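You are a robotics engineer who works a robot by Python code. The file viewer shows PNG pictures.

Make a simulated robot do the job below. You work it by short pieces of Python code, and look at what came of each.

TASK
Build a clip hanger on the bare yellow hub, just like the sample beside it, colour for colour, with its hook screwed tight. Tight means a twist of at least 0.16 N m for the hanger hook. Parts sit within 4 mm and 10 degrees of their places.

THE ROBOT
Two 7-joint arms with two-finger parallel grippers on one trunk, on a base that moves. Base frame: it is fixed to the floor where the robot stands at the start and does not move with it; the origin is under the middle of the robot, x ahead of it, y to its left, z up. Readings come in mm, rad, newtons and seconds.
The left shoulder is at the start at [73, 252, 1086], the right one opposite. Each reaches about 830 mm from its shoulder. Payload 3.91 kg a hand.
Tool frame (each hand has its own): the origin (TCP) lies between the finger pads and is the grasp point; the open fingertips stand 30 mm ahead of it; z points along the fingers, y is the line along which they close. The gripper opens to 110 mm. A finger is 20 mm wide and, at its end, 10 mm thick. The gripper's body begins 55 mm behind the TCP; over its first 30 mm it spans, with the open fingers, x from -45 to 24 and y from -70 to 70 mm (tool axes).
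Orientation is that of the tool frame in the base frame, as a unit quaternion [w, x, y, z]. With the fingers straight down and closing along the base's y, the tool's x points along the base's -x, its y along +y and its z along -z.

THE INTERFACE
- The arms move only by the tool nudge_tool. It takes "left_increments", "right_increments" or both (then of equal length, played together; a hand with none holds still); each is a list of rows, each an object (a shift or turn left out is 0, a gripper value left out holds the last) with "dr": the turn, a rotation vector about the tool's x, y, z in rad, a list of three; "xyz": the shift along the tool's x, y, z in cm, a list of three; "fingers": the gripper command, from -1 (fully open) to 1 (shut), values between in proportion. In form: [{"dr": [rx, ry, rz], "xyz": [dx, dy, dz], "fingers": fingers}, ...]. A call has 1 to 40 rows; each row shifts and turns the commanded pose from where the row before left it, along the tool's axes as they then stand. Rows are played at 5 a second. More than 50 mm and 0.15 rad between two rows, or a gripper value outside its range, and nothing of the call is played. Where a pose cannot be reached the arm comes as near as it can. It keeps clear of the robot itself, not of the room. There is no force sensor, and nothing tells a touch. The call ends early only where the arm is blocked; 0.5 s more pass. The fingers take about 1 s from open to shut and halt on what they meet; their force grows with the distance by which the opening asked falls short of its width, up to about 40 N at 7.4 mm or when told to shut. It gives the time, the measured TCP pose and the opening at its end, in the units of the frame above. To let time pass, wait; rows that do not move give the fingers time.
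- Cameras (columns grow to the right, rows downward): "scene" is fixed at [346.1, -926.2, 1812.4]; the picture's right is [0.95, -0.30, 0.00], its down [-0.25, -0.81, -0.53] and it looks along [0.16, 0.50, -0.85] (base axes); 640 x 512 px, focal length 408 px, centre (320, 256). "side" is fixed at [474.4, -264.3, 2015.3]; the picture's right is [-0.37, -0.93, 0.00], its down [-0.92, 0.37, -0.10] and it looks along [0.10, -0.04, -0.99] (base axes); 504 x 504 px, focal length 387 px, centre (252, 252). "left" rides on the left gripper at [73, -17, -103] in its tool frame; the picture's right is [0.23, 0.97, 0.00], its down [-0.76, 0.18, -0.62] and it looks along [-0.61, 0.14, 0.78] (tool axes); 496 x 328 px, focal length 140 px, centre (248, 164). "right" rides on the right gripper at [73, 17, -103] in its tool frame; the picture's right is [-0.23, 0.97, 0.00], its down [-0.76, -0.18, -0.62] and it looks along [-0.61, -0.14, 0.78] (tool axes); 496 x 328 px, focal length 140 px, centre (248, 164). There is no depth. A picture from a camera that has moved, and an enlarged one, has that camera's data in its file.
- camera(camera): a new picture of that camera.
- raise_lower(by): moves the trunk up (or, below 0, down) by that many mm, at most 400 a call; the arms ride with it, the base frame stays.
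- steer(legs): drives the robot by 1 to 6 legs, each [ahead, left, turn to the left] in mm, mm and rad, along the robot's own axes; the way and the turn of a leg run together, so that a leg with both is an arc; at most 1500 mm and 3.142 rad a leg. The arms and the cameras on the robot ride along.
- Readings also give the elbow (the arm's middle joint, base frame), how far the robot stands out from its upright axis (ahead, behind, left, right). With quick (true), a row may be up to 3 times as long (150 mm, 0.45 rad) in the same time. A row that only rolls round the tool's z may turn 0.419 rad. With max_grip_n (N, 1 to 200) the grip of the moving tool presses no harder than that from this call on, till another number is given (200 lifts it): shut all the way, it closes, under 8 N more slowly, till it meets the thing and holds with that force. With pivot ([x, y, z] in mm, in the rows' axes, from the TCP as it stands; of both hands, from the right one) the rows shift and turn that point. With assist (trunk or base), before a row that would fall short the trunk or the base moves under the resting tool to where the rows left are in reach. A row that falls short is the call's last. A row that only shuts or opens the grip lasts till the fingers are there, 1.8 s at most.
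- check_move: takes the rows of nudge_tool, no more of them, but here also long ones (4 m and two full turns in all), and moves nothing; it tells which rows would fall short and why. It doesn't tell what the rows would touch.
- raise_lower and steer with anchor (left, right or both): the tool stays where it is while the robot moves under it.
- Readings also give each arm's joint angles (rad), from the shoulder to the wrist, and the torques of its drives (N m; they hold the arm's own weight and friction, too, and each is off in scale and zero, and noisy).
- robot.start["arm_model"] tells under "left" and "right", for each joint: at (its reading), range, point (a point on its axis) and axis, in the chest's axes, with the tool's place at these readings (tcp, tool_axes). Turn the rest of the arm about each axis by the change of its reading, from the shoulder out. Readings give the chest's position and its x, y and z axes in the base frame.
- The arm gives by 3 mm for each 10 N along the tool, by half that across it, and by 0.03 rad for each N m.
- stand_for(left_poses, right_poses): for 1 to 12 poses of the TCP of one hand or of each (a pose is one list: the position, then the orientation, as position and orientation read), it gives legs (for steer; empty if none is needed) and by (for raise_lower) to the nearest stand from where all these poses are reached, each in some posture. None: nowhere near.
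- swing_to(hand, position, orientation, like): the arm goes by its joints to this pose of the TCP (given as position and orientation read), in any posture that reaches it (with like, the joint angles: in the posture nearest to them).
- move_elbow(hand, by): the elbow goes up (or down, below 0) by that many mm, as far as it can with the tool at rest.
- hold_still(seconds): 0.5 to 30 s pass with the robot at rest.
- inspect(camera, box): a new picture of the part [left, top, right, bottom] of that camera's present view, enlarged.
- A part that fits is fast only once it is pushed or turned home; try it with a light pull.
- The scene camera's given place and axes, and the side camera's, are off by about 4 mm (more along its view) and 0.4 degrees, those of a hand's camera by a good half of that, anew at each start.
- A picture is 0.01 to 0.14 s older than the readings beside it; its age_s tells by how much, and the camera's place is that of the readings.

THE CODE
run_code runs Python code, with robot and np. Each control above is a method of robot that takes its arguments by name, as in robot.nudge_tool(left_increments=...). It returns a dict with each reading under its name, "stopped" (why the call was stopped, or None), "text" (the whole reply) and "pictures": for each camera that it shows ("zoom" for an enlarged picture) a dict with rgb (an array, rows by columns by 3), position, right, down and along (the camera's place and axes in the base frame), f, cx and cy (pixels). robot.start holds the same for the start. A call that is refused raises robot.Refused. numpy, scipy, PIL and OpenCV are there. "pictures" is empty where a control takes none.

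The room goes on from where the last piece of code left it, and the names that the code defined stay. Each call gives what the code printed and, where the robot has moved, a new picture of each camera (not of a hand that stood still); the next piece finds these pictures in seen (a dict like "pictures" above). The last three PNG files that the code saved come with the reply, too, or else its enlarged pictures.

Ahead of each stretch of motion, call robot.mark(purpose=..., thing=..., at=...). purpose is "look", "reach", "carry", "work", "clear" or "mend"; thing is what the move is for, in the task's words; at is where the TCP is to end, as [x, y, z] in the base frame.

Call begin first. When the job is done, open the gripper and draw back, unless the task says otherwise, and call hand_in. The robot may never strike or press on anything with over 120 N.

Request:
begin()

```text
The code runs in /workdir/runs/start0.
clock: 0.0
left_position: [411.3, 132.9, 1135.5]
left_orientation: [0.0, 0.0, 1.0, -0.001]
left_finger_gap: 109.9
left_joint angles: [2.513, 0.579, -1.307, 1.861, 2.061, -1.911, 1.414]
left_joint torques: [15.03, -1.13, 6.25, -1.7, 0.06, 0.0, 0.05]
left_elbow: [339.7, 407.9, 1211.1]
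right_position: [373.8, -217.8, 1117.2]
right_orientation: [0.0, 0.0, 1.0, 0.0]
right_finger_gap: 109.9
right_joint angles: [2.377, 0.841, -1.129, 2.089, -1.054, 2.011, -1.733]
right_joint torques: [13.61, -3.79, 6.36, -3.04, 0.06, -0.15, -0.04]
right_elbow: [302.3, -480.2, 1164.0]
trunk travel left (down, up): [-350.0, 164.0]
robot x, y, heading: [1.6, -1.3, -0.001]
stands out: [457.0, 306.0, 479.0, 556.0]
chest position: [55.3, 0.6, 1095.8]
chest axes: [[0.8595, 0.0, -0.5112], [0.0, 1.0, 0.0], [0.5112, 0.0, 0.8595]]
at 0 s; pictures: scene, right, left, side
```

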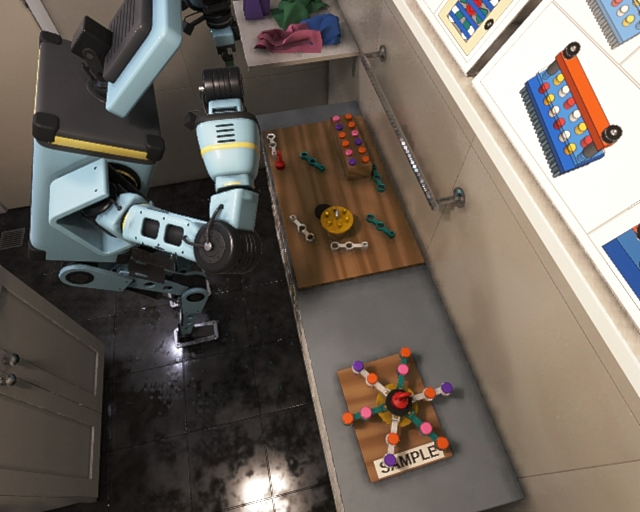

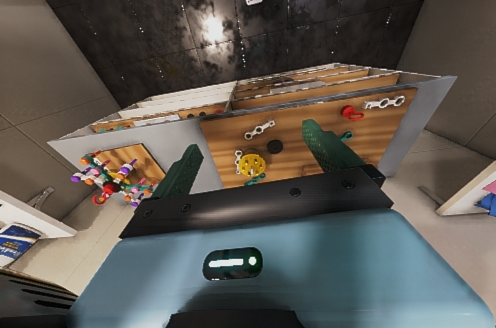

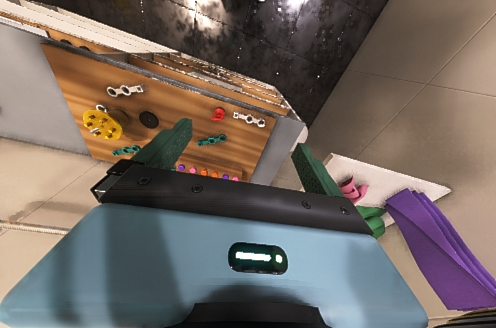

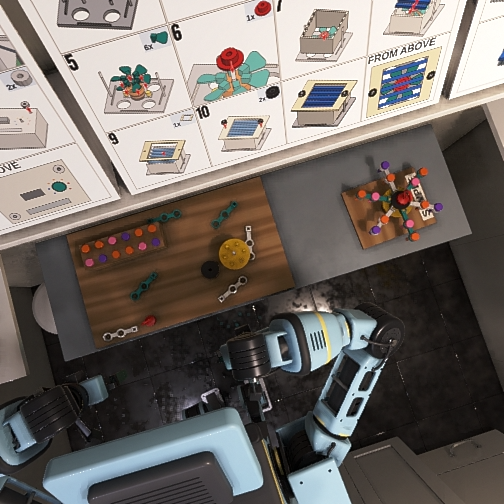

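```python
print(robot.start.keys())
print(robot.start['text'])
print(robot.start['arm_model'])
from PIL import Image
def zoom(cam, box, name=None):
    r = robot.inspect(camera=cam, box=box)
    p = r['pictures']['zoom']
    if name: Image.fromarray(p['rgb']).save(name)
    return p
z1=zoom('scene',[325,335,475,485],'a.png')
z2=zoom('side',[335,145,455,265],'b.png')
z3=zoom('scene',[255,105,425,285],'c.png')
print({k:(v if k!='rgb' else v.shape) for k,v in z1.items()})
```

```text
dict_keys(['stopped', 'text', 'clock', 'left_position', 'left_orientation', 'left_finger_gap', 'left_joint angles', 'left_joint torques', 'left_elbow', 'right_position', 'right_orientation', 'right_finger_gap', 'right_joint angles', 'right_joint torques', 'right_elbow', 'trunk travel left (down, up)', 'robot x, y, heading', 'stands out', 'chest position', 'chest axes', 'pictures', 'arm_model'])
clock: 0.0
left_position: [411.3, 132.9, 1135.5]
left_orientation: [0.0, 0.0, 1.0, -0.001]
left_finger_gap: 109.9
left_joint angles: [2.513, 0.579, -1.307, 1.861, 2.061, -1.911, 1.414]
left_joint torques: [15.03, -1.13, 6.25, -1.7, 0.06, 0.0, 0.05]
left_elbow: [339.7, 407.9, 1211.1]
right_position: [373.8, -217.8, 1117.2]
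right_orientation: [0.0, 0.0, 1.0, 0.0]
right_finger_gap: 109.9
right_joint angles: [2.377, 0.841, -1.129, 2.089, -1.054, 2.011, -1.733]
right_joint torques: [13.61, -3.79, 6.36, -3.04, 0.06, -0.15, -0.04]
right_elbow: [302.3, -480.2, 1164.0]
trunk travel left (down, up): [-350.0, 164.0]
robot x, y, heading: [1.6, -1.3, -0.001]
stands out: [457.0, 306.0, 479.0, 556.0]
chest position: [55.3, 0.6, 1095.8]
chest axes: [[0.8595, 0.0, -0.5112], [0.0, 1.0, 0.0], [0.5112, 0.0, 0.8595]]
{'left': {'at': [2.51258, 0.58032, -1.3069, 1.86035, 2.06141, -1.91201, 1.41459], 'range': [[-1.15192, 2.96706], [-0.40143, 2.56563], [-2.56563, 2.56563], [0.03491, 2.51327], [-2.86234, 2.86234], [-2.00713, 2.00713], [-3.00197, 3.00197]], 'point': [[20.0, 182.0, 0.0], [20.0, 252.0, 0.0], [69.1, 306.7, 67.5], [186.8, 410.2, 242.5], [197.5, 327.6, 302.7], [188.2, 133.3, 378.8], [216.4, 133.3, 331.5]], 'axis': [[0.0, -1.0, 0.0], [-0.8086, 0.0, 0.5884], [-0.4921, -0.5483, -0.6762], [0.8647, -0.2181, -0.4524], [0.0441, 0.9303, -0.3641], [-0.8487, -0.1574, -0.5049], [-0.5114, 0.001, 0.8593]], 'slides': [False, False, False, False, False, False, False], 'tcp': [285.4, 133.1, 215.5], 'tool_axes': [[-0.8593, -0.0018, -0.5114], [-0.001, 1.0, -0.0017], [0.5114, -0.001, -0.8593]]}, 'right': {'at': [2.37644, 0.84125, -1.1294, 2.08986, -1.05435, 2.00992, -1.73364], 'range': [[-1.15192, 2.96706], [-0.40143, 2.56563], [-2.56563, 2.56563], [0.03491, 2.51327], [-2.86234, 2.86234], [-2.00713, 2.00713], [-3.00197, 3.00197]], 'point': [[20.0, -182.0, 0.0], [20.0, -252.0, 0.0], [66.1, -326.4, 48.0], [178.4, -482.0, 183.5], [183.8, -404.7, 250.9], [164.8, -218.1, 343.0], [192.9, -218.1, 295.7]], 'axis': [[0.0, -1.0, 0.0], [0.7213, 0.0, -0.6926], [0.4617, -0.7455, 0.4808], [-0.8727, -0.2848, 0.3965], [-0.0913, 0.8931, 0.4405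], [-0.848, 0.1622, -0.5046], [0.5114, 0.0001, -0.8594]], 'slides': [False, False, False, False, False, False, False], 'tcp': [261.9, -218.1, 179.7], 'tool_axes': [[-0.8594, 0.0002, -0.5114], [0.0001, 1.0, 0.0001], [0.5114, 0.0001, -0.8594]]}}
{'position': array([ 346.1, -926.2, 1812.4]), 'right': array([ 0.9542, -0.299 ,  0.    ]), 'down': array([-0.2538, -0.8098, -0.529 ]), 'along': array([ 0.1582,  0.5048, -0.8486]), 'f': 1394.4, 'cx': 46.9, 'cy': -269.7, 'age_s': 0.053, 'rgb': (512, 640, 3)}
at 0 s; pictures: a.png, b.png, c.png
```

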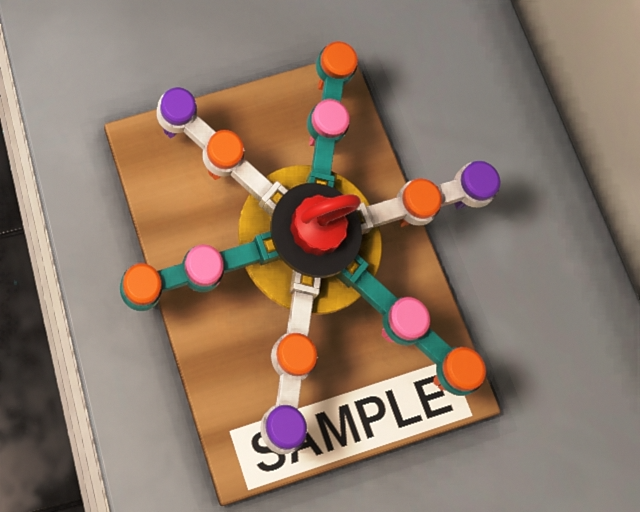

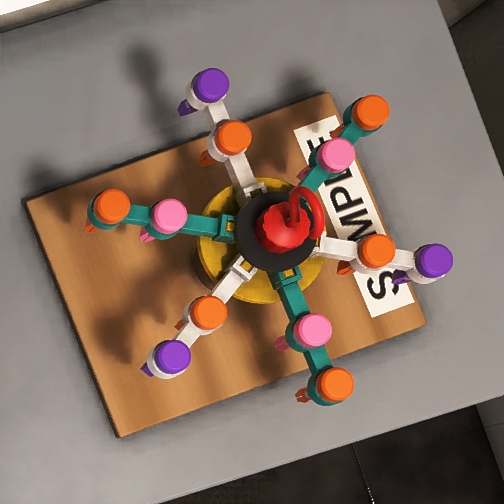

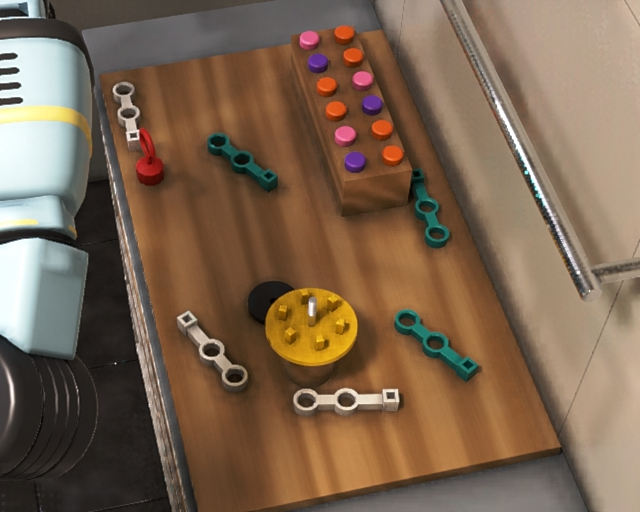

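```python
z1=zoom('scene',[355,365,445,437],'a.png')
z2=zoom('scene',[290,190,390,270],'b.png')
z3=zoom('side',[190,218,274,302],'c.png')
```

```text
at 0 s; pictures: a.png, b.png, c.png
```

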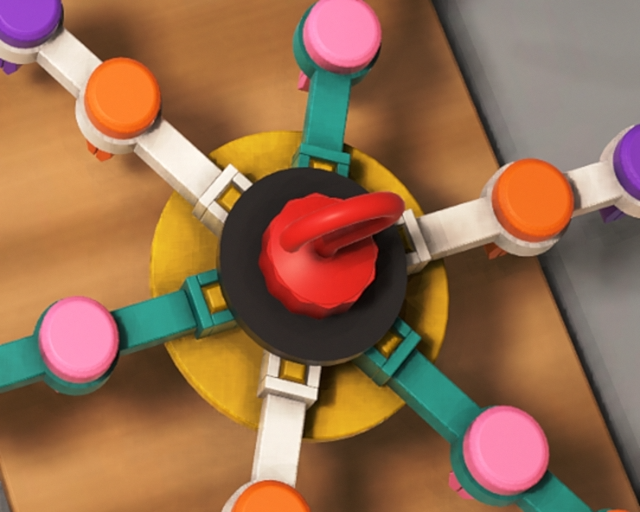

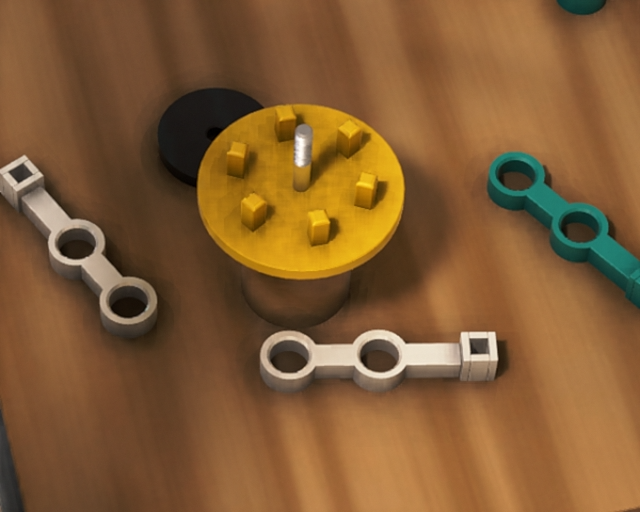

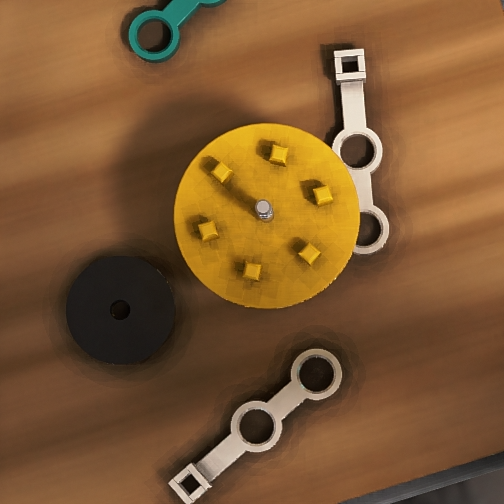

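```python
z1=zoom('side',[70,190,190,310],'a.png')
z2=zoom('side',[92,262,176,346],'b.png')
z3=zoom('scene',[255,110,345,182],'c.png')
```

```text
at 0 s; pictures: a.png, b.png, c.png
```

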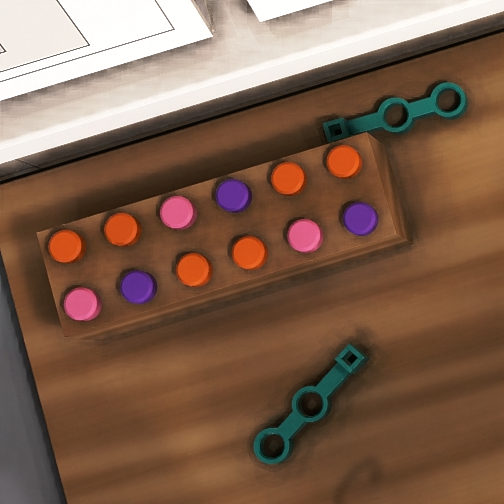

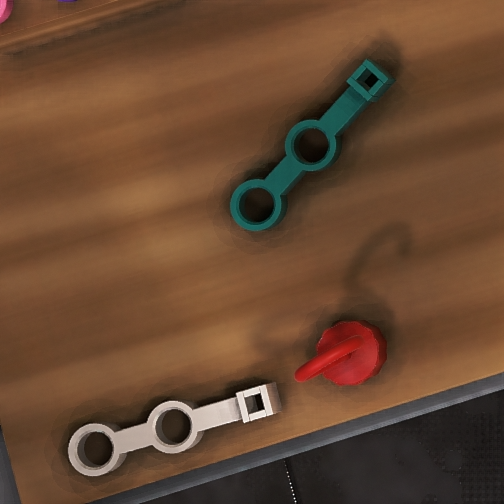

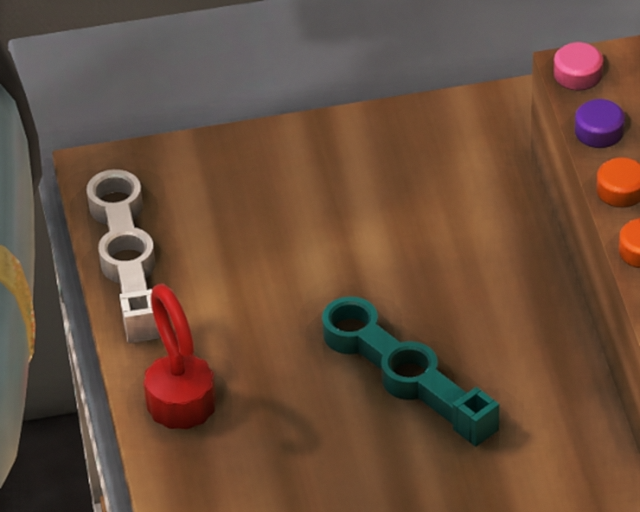

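```python
import cv2, pickle
from scipy.spatial.transform import Rotation as Rot
from scipy.optimize import least_squares
np.set_printoptions(precision=2, suppress=True, linewidth=150)
def ray(p,u,v):
    d=np.array(p['along'])+np.array(p['right'])*(u-p['cx'])/p['f']+np.array(p['down'])*(v-p['cy'])/p['f']
    return np.array(p['position'],float), d/np.linalg.norm(d)
def proj(p,X):
    X=np.asarray(X,float)-np.array(p['position'])
    z=X@np.array(p['along'])
    return np.stack([p['cx']+p['f']*(X@np.array(p['right']))/z, p['cy']+p['f']*(X@np.array(p['down']))/z],-1)
def onz(p,u,v,z):
    o,d=ray(p,u,v); return o+d*(z-o[2])/d[2]
def tri(obs):
    A=np.zeros((3,3));b=np.zeros(3);R=[ray(*o) for o in obs]
    for o,d in R:
        M=np.eye(3)-np.outer(d,d);A+=M;b+=M@o
    X=np.linalg.solve(A,b)
    return X,[np.linalg.norm((np.eye(3)-np.outer(d,d))@(X-o)) for o,d in R]
for c in ['scene','side','left','right']:
    print(c,{k:(v if k!='rgb' else v.shape) for k,v in robot.start['pictures'][c].items()})
Zhs=zoom('scene',[290,190,390,270]); Zhd=zoom('side',[190,218,274,302])
print({k:(v if k!='rgb' else v.shape) for k,v in Zhs.items()})
print({k:(v if k!='rgb' else v.shape) for k,v in Zhd.items()})
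for n,a,b in [('stud',(303,130),(263.5,207)),('peg1',(348,126),(279,153)),('peg1b',(348,126),(221,170)),('washer',(213,133),(120,310)),
   ('wsq',(478,342),(350,65)),('wring',(379,352),(357,149)),('w2sq',(21,174),(190,484)),('w2r1',(77,241),(256,426)),('w2r2',(129,300),(316,374)),('t1r2',(516,174),(154,34))]:
    X,e=tri([(Zhs,*a),(Zhd,*b)]);print(n,X,np.array(e))
Image.fromarray(zoom('side',[0,0,504,252])['rgb']).save('a.png')
Image.fromarray(zoom('scene',[200,0,500,240])['rgb']).save('b.png')
```

```text
scene {'position': array([ 346.1, -926.2, 1812.4]), 'right': array([ 0.95, -0.3 ,  0.  ]), 'down': array([-0.25, -0.81, -0.53]), 'along': array([ 0.16,  0.5 , -0.85]), 'f': 408.5, 'cx': 320.0, 'cy': 256.0, 'age_s': 0.053, 'rgb': (512, 640, 3)}
side {'position': array([ 474.4, -264.3, 2015.3]), 'right': array([-0.37, -0.93,  0.  ]), 'down': array([-0.92,  0.37, -0.1 ]), 'along': array([ 0.1 , -0.04, -0.99]), 'f': 386.6, 'cx': 252.0, 'cy': 252.0, 'age_s': 0.033, 'rgb': (504, 504, 3)}
left {'position': array([ 339.3,  116.3, 1237.2]), 'right': array([-0.23,  0.97,  0.  ]), 'down': array([0.76, 0.18, 0.62]), 'along': array([ 0.61,  0.14, -0.78]), 'f': 140.5, 'cx': 248.0, 'cy': 164.0, 'age_s': 0.045, 'rgb': (328, 496, 3)}
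right {'position': array([ 300.9, -201.5, 1219.9]), 'right': array([ 0.23,  0.97, -0.  ]), 'down': array([ 0.76, -0.18,  0.62]), 'along': array([ 0.61, -0.14, -0.78]), 'f': 140.5, 'cx': 248.0, 'cy': 164.0, 'age_s': 0.048, 'rgb': (328, 496, 3)}
{'position': array([ 346.1, -926.2, 1812.4]), 'right': array([ 0.95, -0.3 ,  0.  ]), 'down': array([-0.25, -0.81, -0.53]), 'along': array([ 0.16,  0.5 , -0.85]), 'f': 2614.6, 'cx': 192.0, 'cy': 422.4, 'age_s': 0.053, 'rgb': (512, 640, 3)}
{'position': array([ 474.4, -264.3, 2015.3]), 'right': array([-0.37, -0.93,  0.  ]), 'down': array([-0.92,  0.37, -0.1 ]), 'along': array([ 0.1 , -0.04, -0.99]), 'f': 2319.5, 'cx': 372.0, 'cy': 204.0, 'age_s': 0.033, 'rgb': (504, 504, 3)}
stud [ 603.21 -258.98  908.97] [2.78 2.78]
peg1 [ 620.28 -274.71  924.73] [0.35 0.35]
peg1b [ 630.14 -246.06  886.09] [2.43 2.43]
washer [ 592.01 -168.66  801.96] [2.17 2.17]
wsq [ 667.86 -328.18  811.68] [3.29 3.29]
wring [ 625.39 -315.32  804.22] [2.59 2.59]
w2sq [ 494.29 -170.71  809.96] [2.42 2.42]
w2r1 [ 509.75 -213.01  804.54] [2.54 2.54]
w2r2 [ 523.61 -251.91  803.  ] [2.76 2.76]
t1r2 [ 722.43 -238.2   804.55] [3.04 3.04]
at 0 s; pictures: a.png, b.png
```

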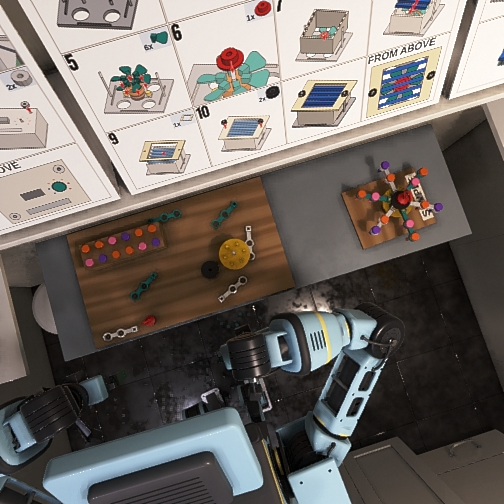

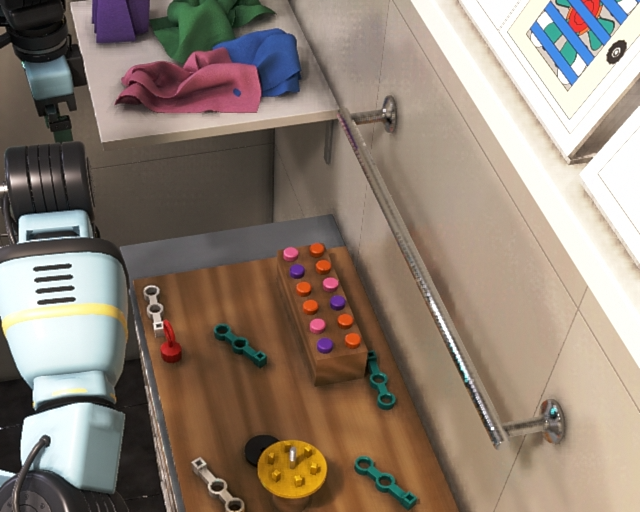

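```python
S=robot.start['pictures']
def up(p,name,k=2.5):
    im=Image.fromarray(p['rgb']); im.resize((int(im.width*k),int(im.height*k)),Image.LANCZOS).save(name)
up(S['left'],'a.png');up(S['right'],'b.png');up(S['scene'],'c.png',2)
```

```text
at 0 s; pictures: a.png, b.png, c.png
```

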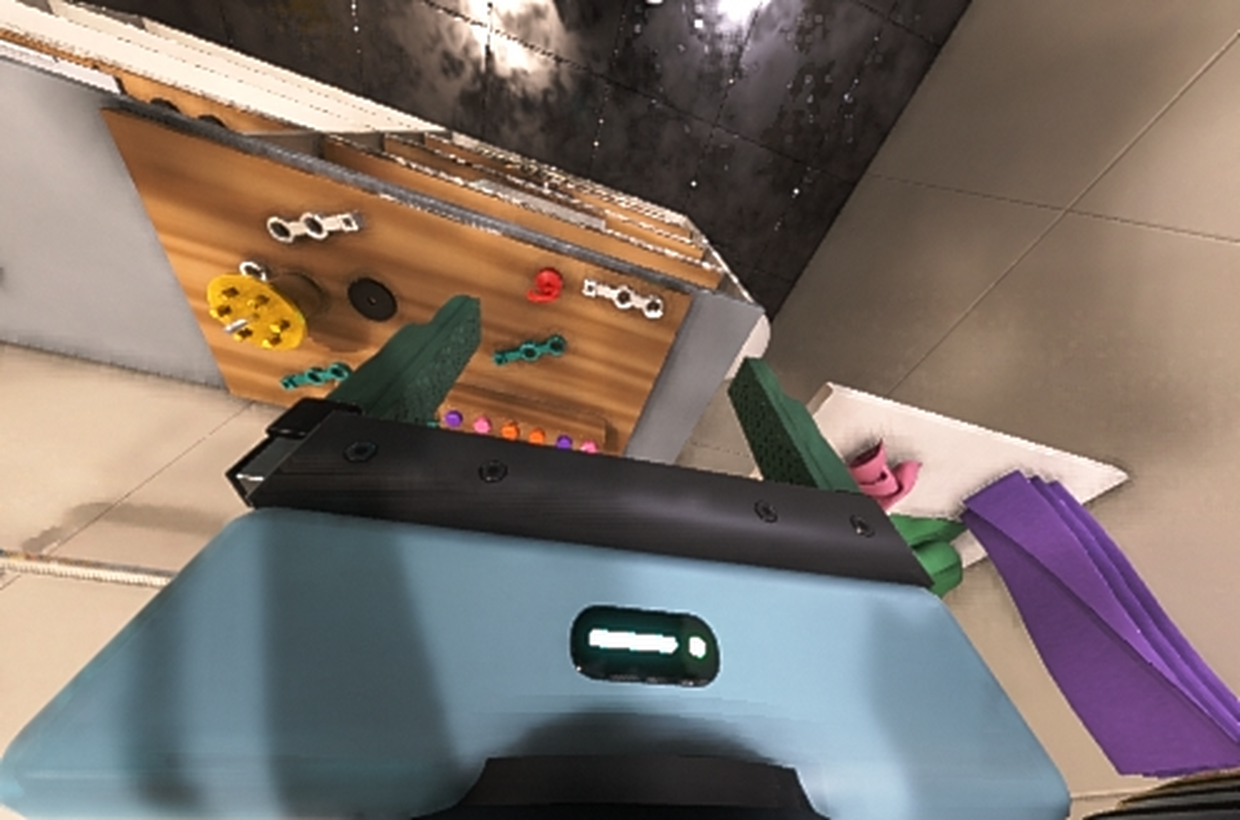

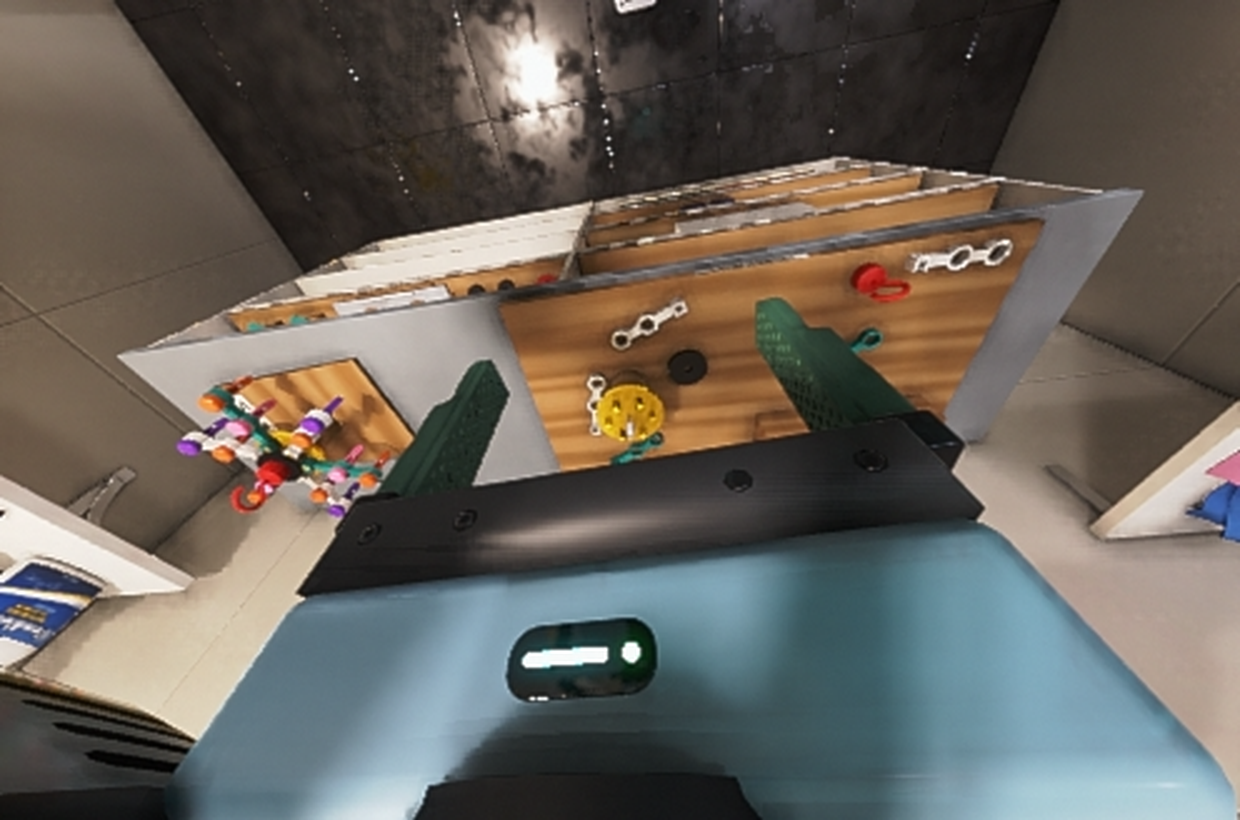

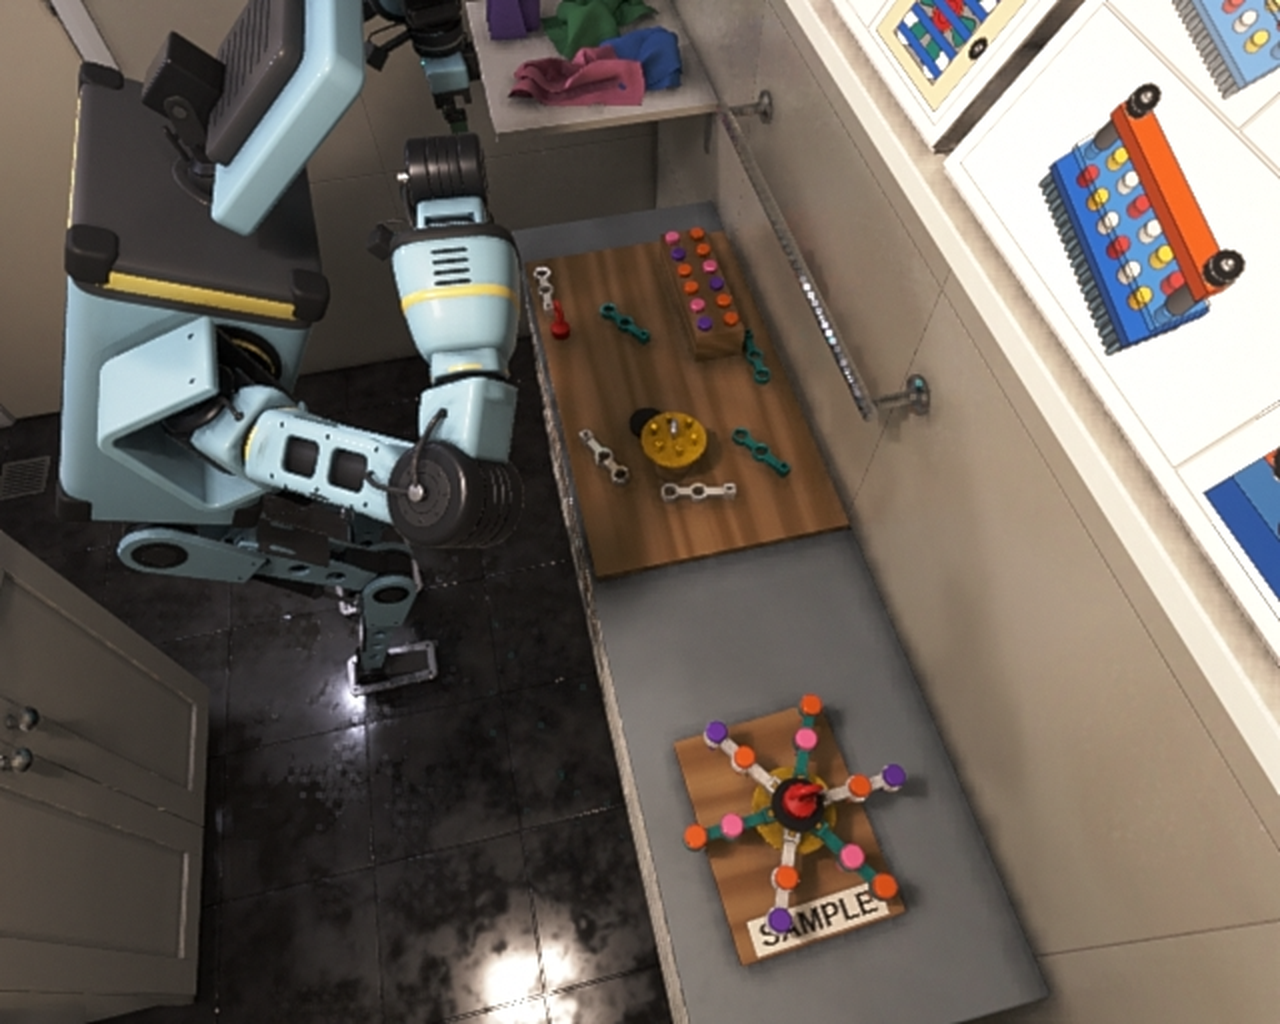

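```python
sc=S['scene'];sd=S['side'];L=S['left'];R_=S['right']
# board corners
for n,a,b in [('front right',(598/2,577/2),(297,287)),('front left',(527/2,262/2),(97,348)),('back right',(850/2,524/2),(260,177))]:
    X,e=tri([(sc,*a),(sd,*b)]);print(n,X,np.array(e))
print('counter',[onz(sc,*a,790) for a in [(1047/2,996/2),(716/2,203/2),(690/2,1020/2)]])
def plane(p,a,b):
    o,d1=ray(p,*a);o,d2=ray(p,*b);n=np.cross(d1,d2);n/=np.linalg.norm(n);return o,n
def hit(p,a,pl):
    o,d=ray(p,*a);return o+d*((pl[0]-o)@pl[1])/(d@pl[1])
pl=plane(L,(0,562/2.5),(170/2.5,578/2.5))
for a in [(865/2,412/2),(723/2,112/2)]: print('rail',hit(sc,a,pl))
pl=plane(sd,(0,250),(504,101))
for a in [(785/2,0),(1280/2,715/2)]: print('ledge',hit(sc,a,pl))
print('shelf', tri([(sc,498/2,134/2),(L,828/2.5,385/2.5)]), tri([(sc,720/2,107/2),(R_,1092/2.5,530/2.5)]))
Image.fromarray(zoom('side',[180,130,330,280])['rgb']).save('a.png')
Image.fromarray(zoom('right',[60,130,180,210])['rgb']).save('b.png')
```

```text
front right [ 443.32 -403.56  792.86] [4.7 4.7]
front left [495.71 239.35 804.89] [2.89 2.89]
back right [ 818.22 -428.32  789.13] [5.26 5.26]
counter [array([  771.25, -1035.2 ,   790.  ]), array([886.77, 308.61, 790.  ]), array([ 397.14, -940.98,  790.  ])]
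rail [ 773.17 -433.45 1071.86]
rail [ 839.81  207.09 1045.16]
ledge [ 602.89 -420.   1539.52]
ledge [ 552.5  -909.21 1572.34]
shelf (array([488.67, 358.53, 968.15]), [np.float64(13.398901127355932), np.float64(13.39890112735603)]) (array([912.61, 381.38, 928.29]), [np.float64(8.325128669703101), np.float64(8.325128669703236)])
at 0 s; pictures: a.png, b.png
```

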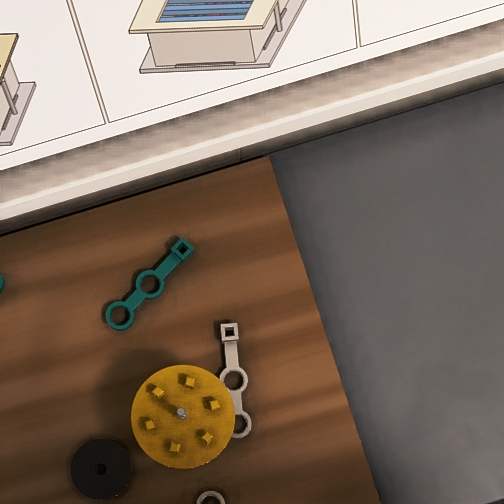

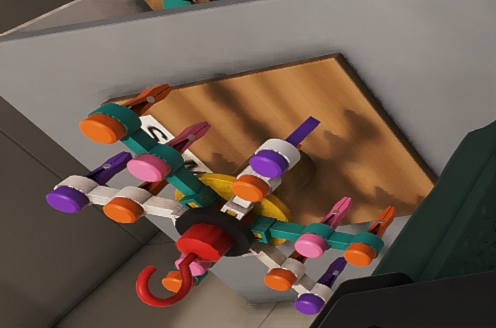

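```python
def zoomup(cam,box,name,k=2):
    p=zoom(cam,box); im=Image.fromarray(p['rgb']); im.resize((int(im.width*k),int(im.height*k)),Image.BICUBIC).save(name); return p
Zsr=zoomup('right',[68,146,158,208],'a.png',2.5)
Zsd=zoomup('side',[360,158,446,244],'b.png',2.2)
Zss=zoomup('scene',[335,345,460,470],'c.png',2)
```

```text
at 0 s; pictures: a.png, b.png, c.png
```

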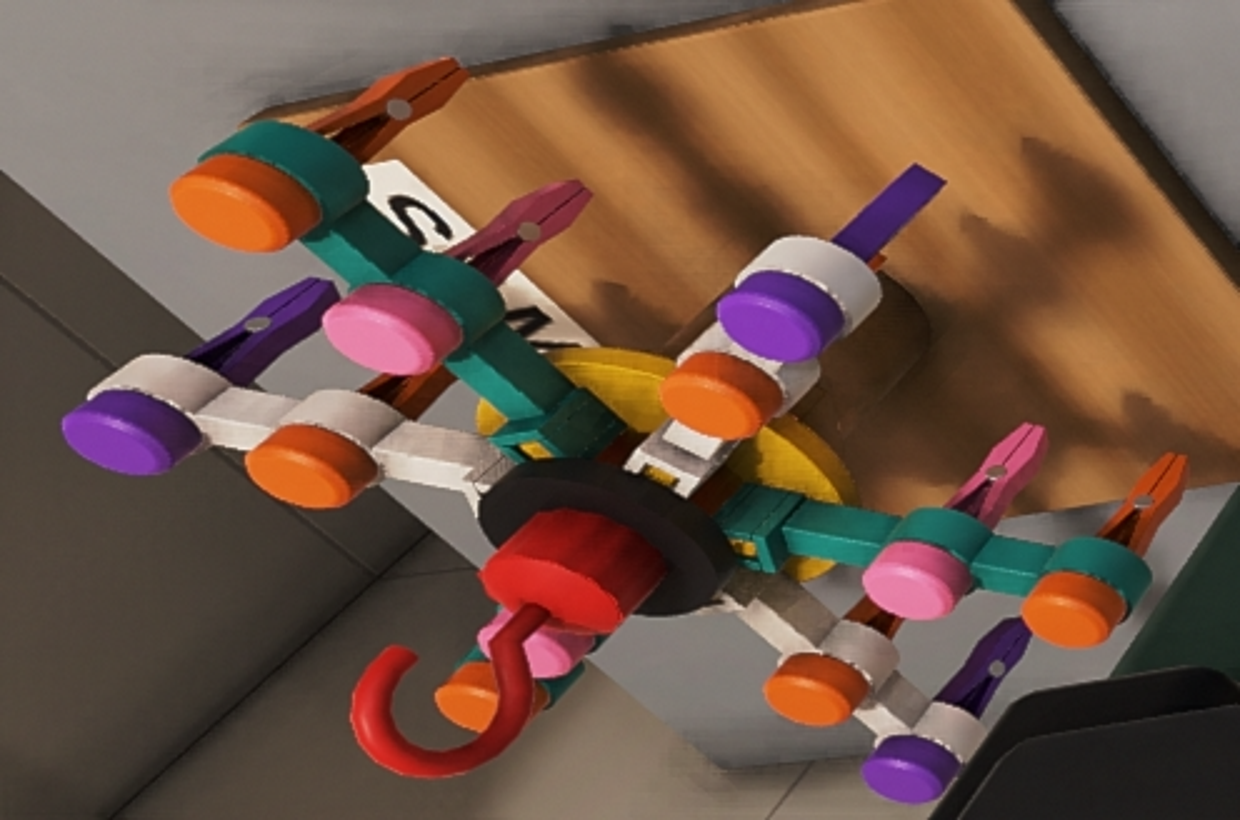

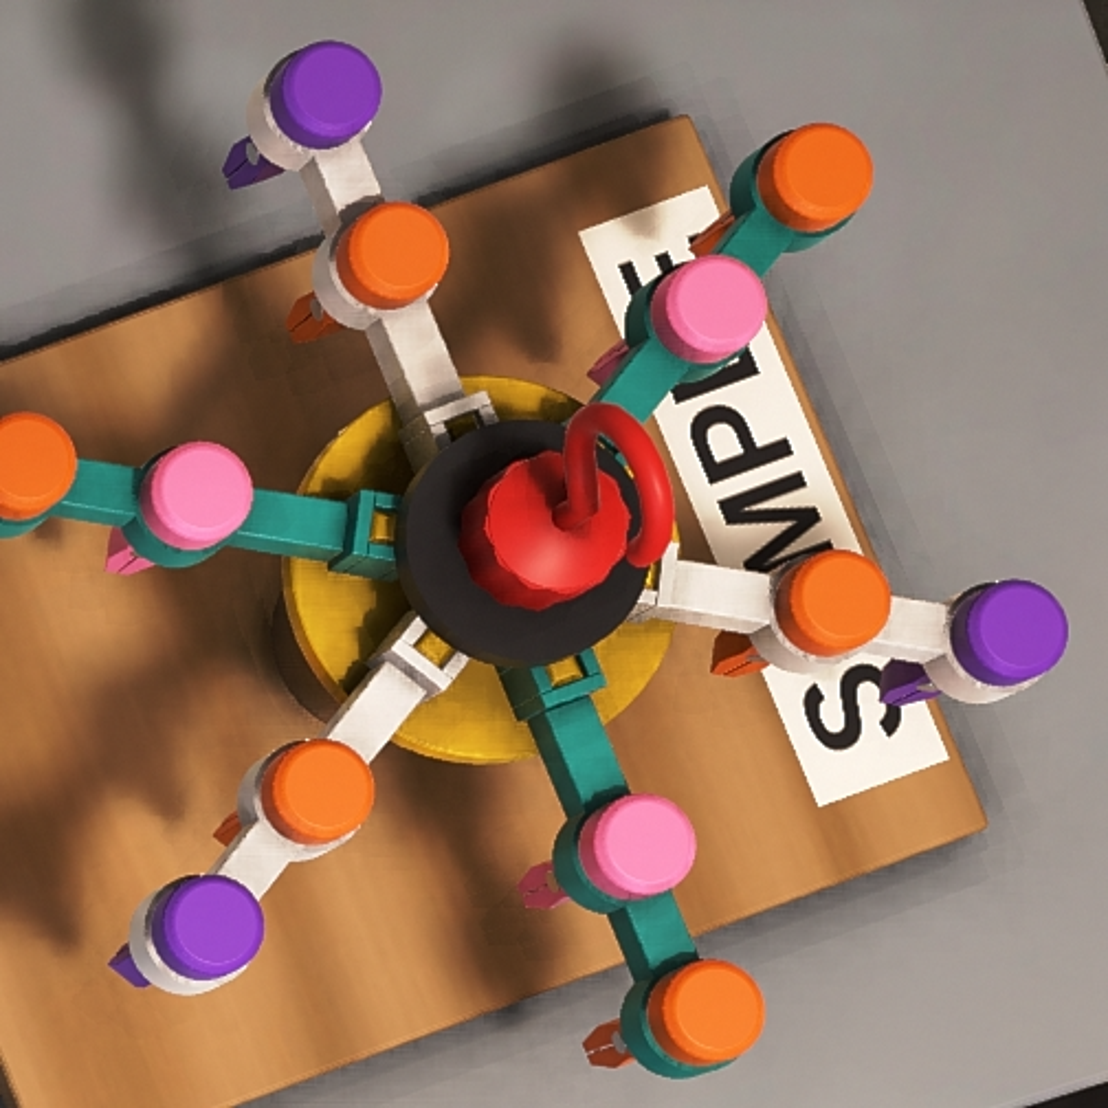

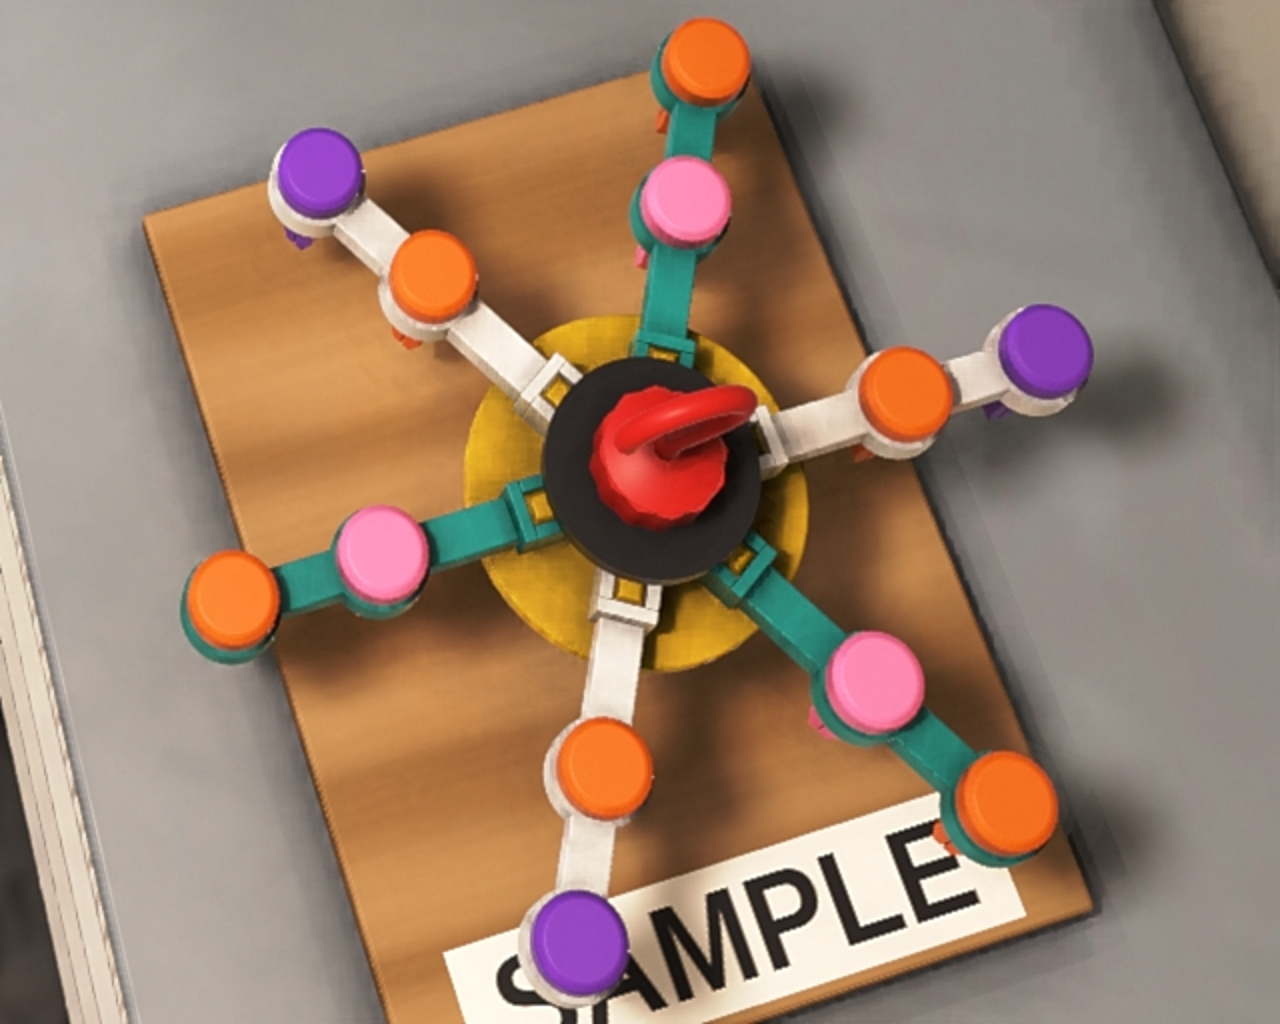

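```python
ZL1=zoomup('left',[75,75,165,160],'a.png',2.5)
ZL2=zoomup('left',[170,100,275,185],'b.png',2.5)
ZR1=zoomup('right',[225,112,305,190],'c.png',2.5)
```

```text
at 0 s; pictures: a.png, b.png, c.png
```

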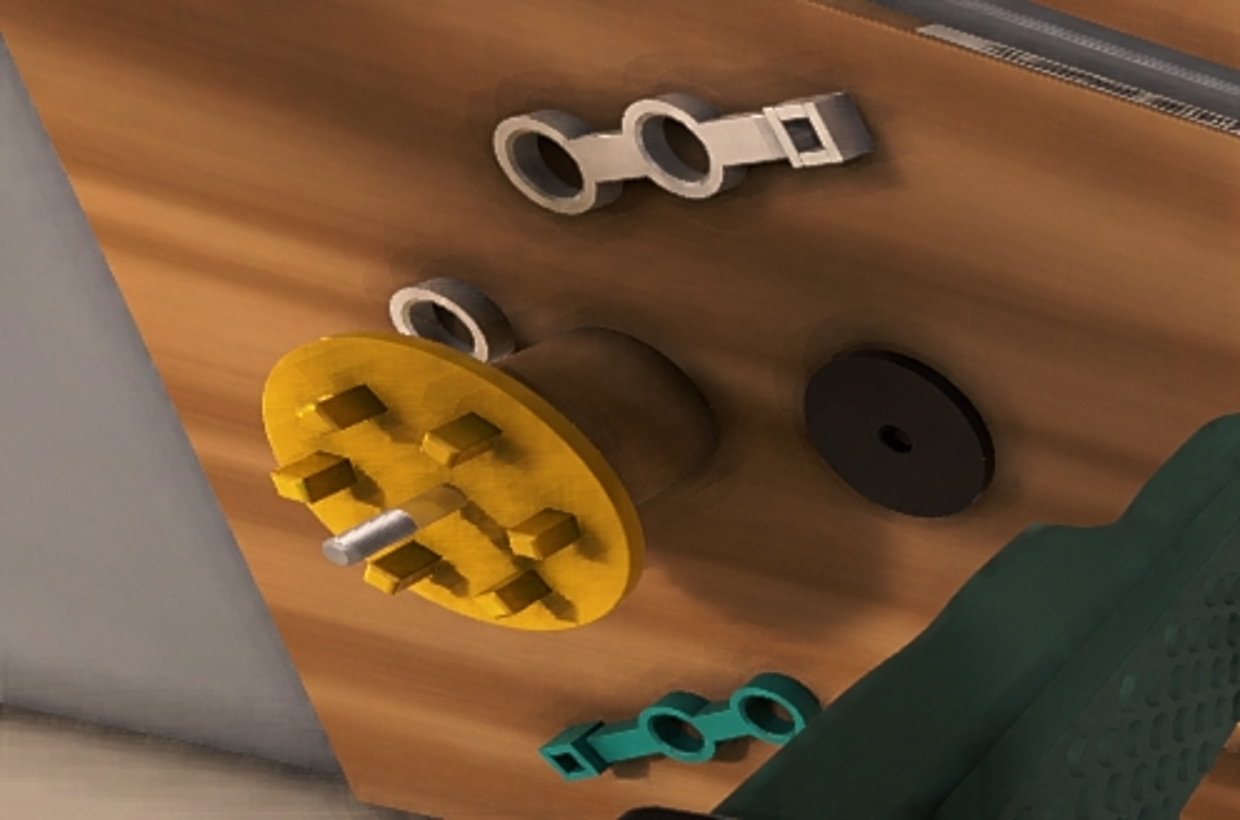

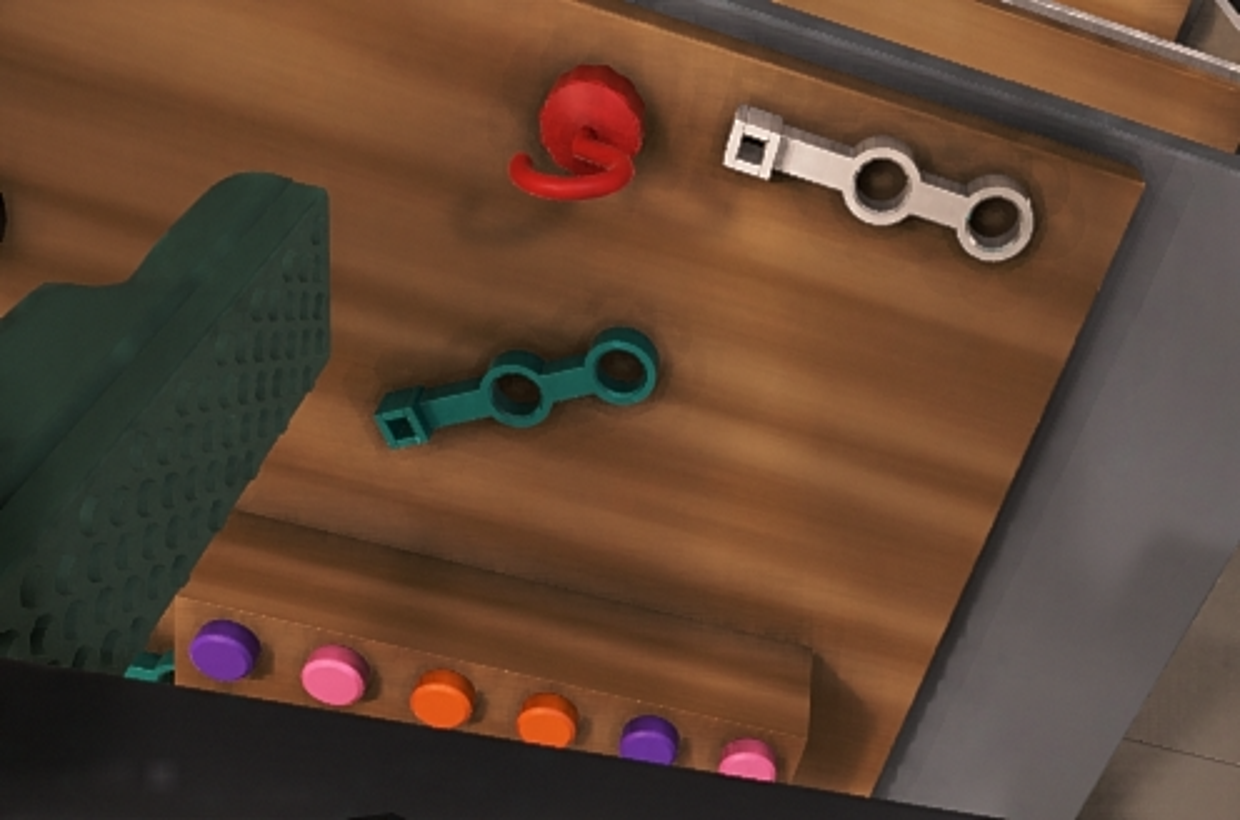

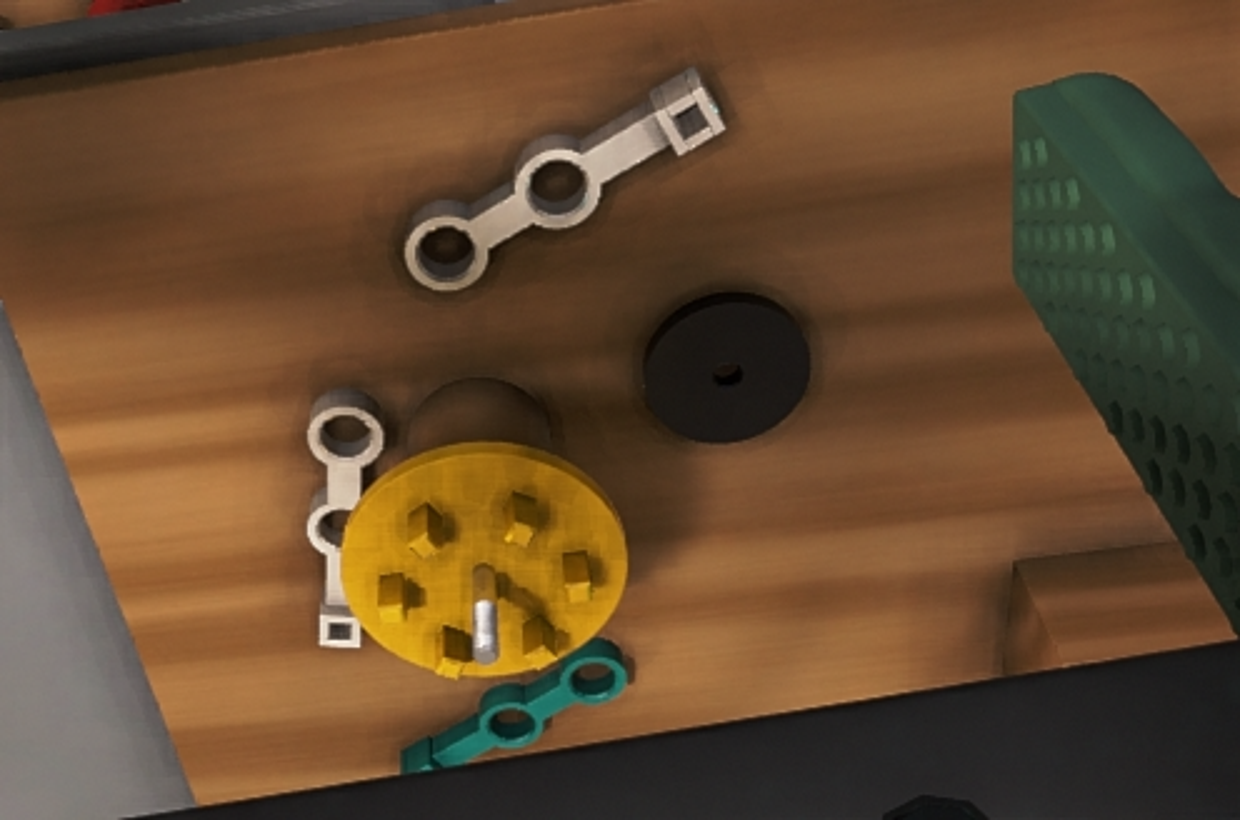

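```python
ZR2=zoomup('right',[330,85,415,145],'a.png',2.5)
Zs3=zoomup('scene',[320,108,400,198],'b.png',2)
Zd3=zoomup('side',[120,190,204,274],'c.png',2)
```

```text
at 0 s; pictures: a.png, b.png, c.png
```

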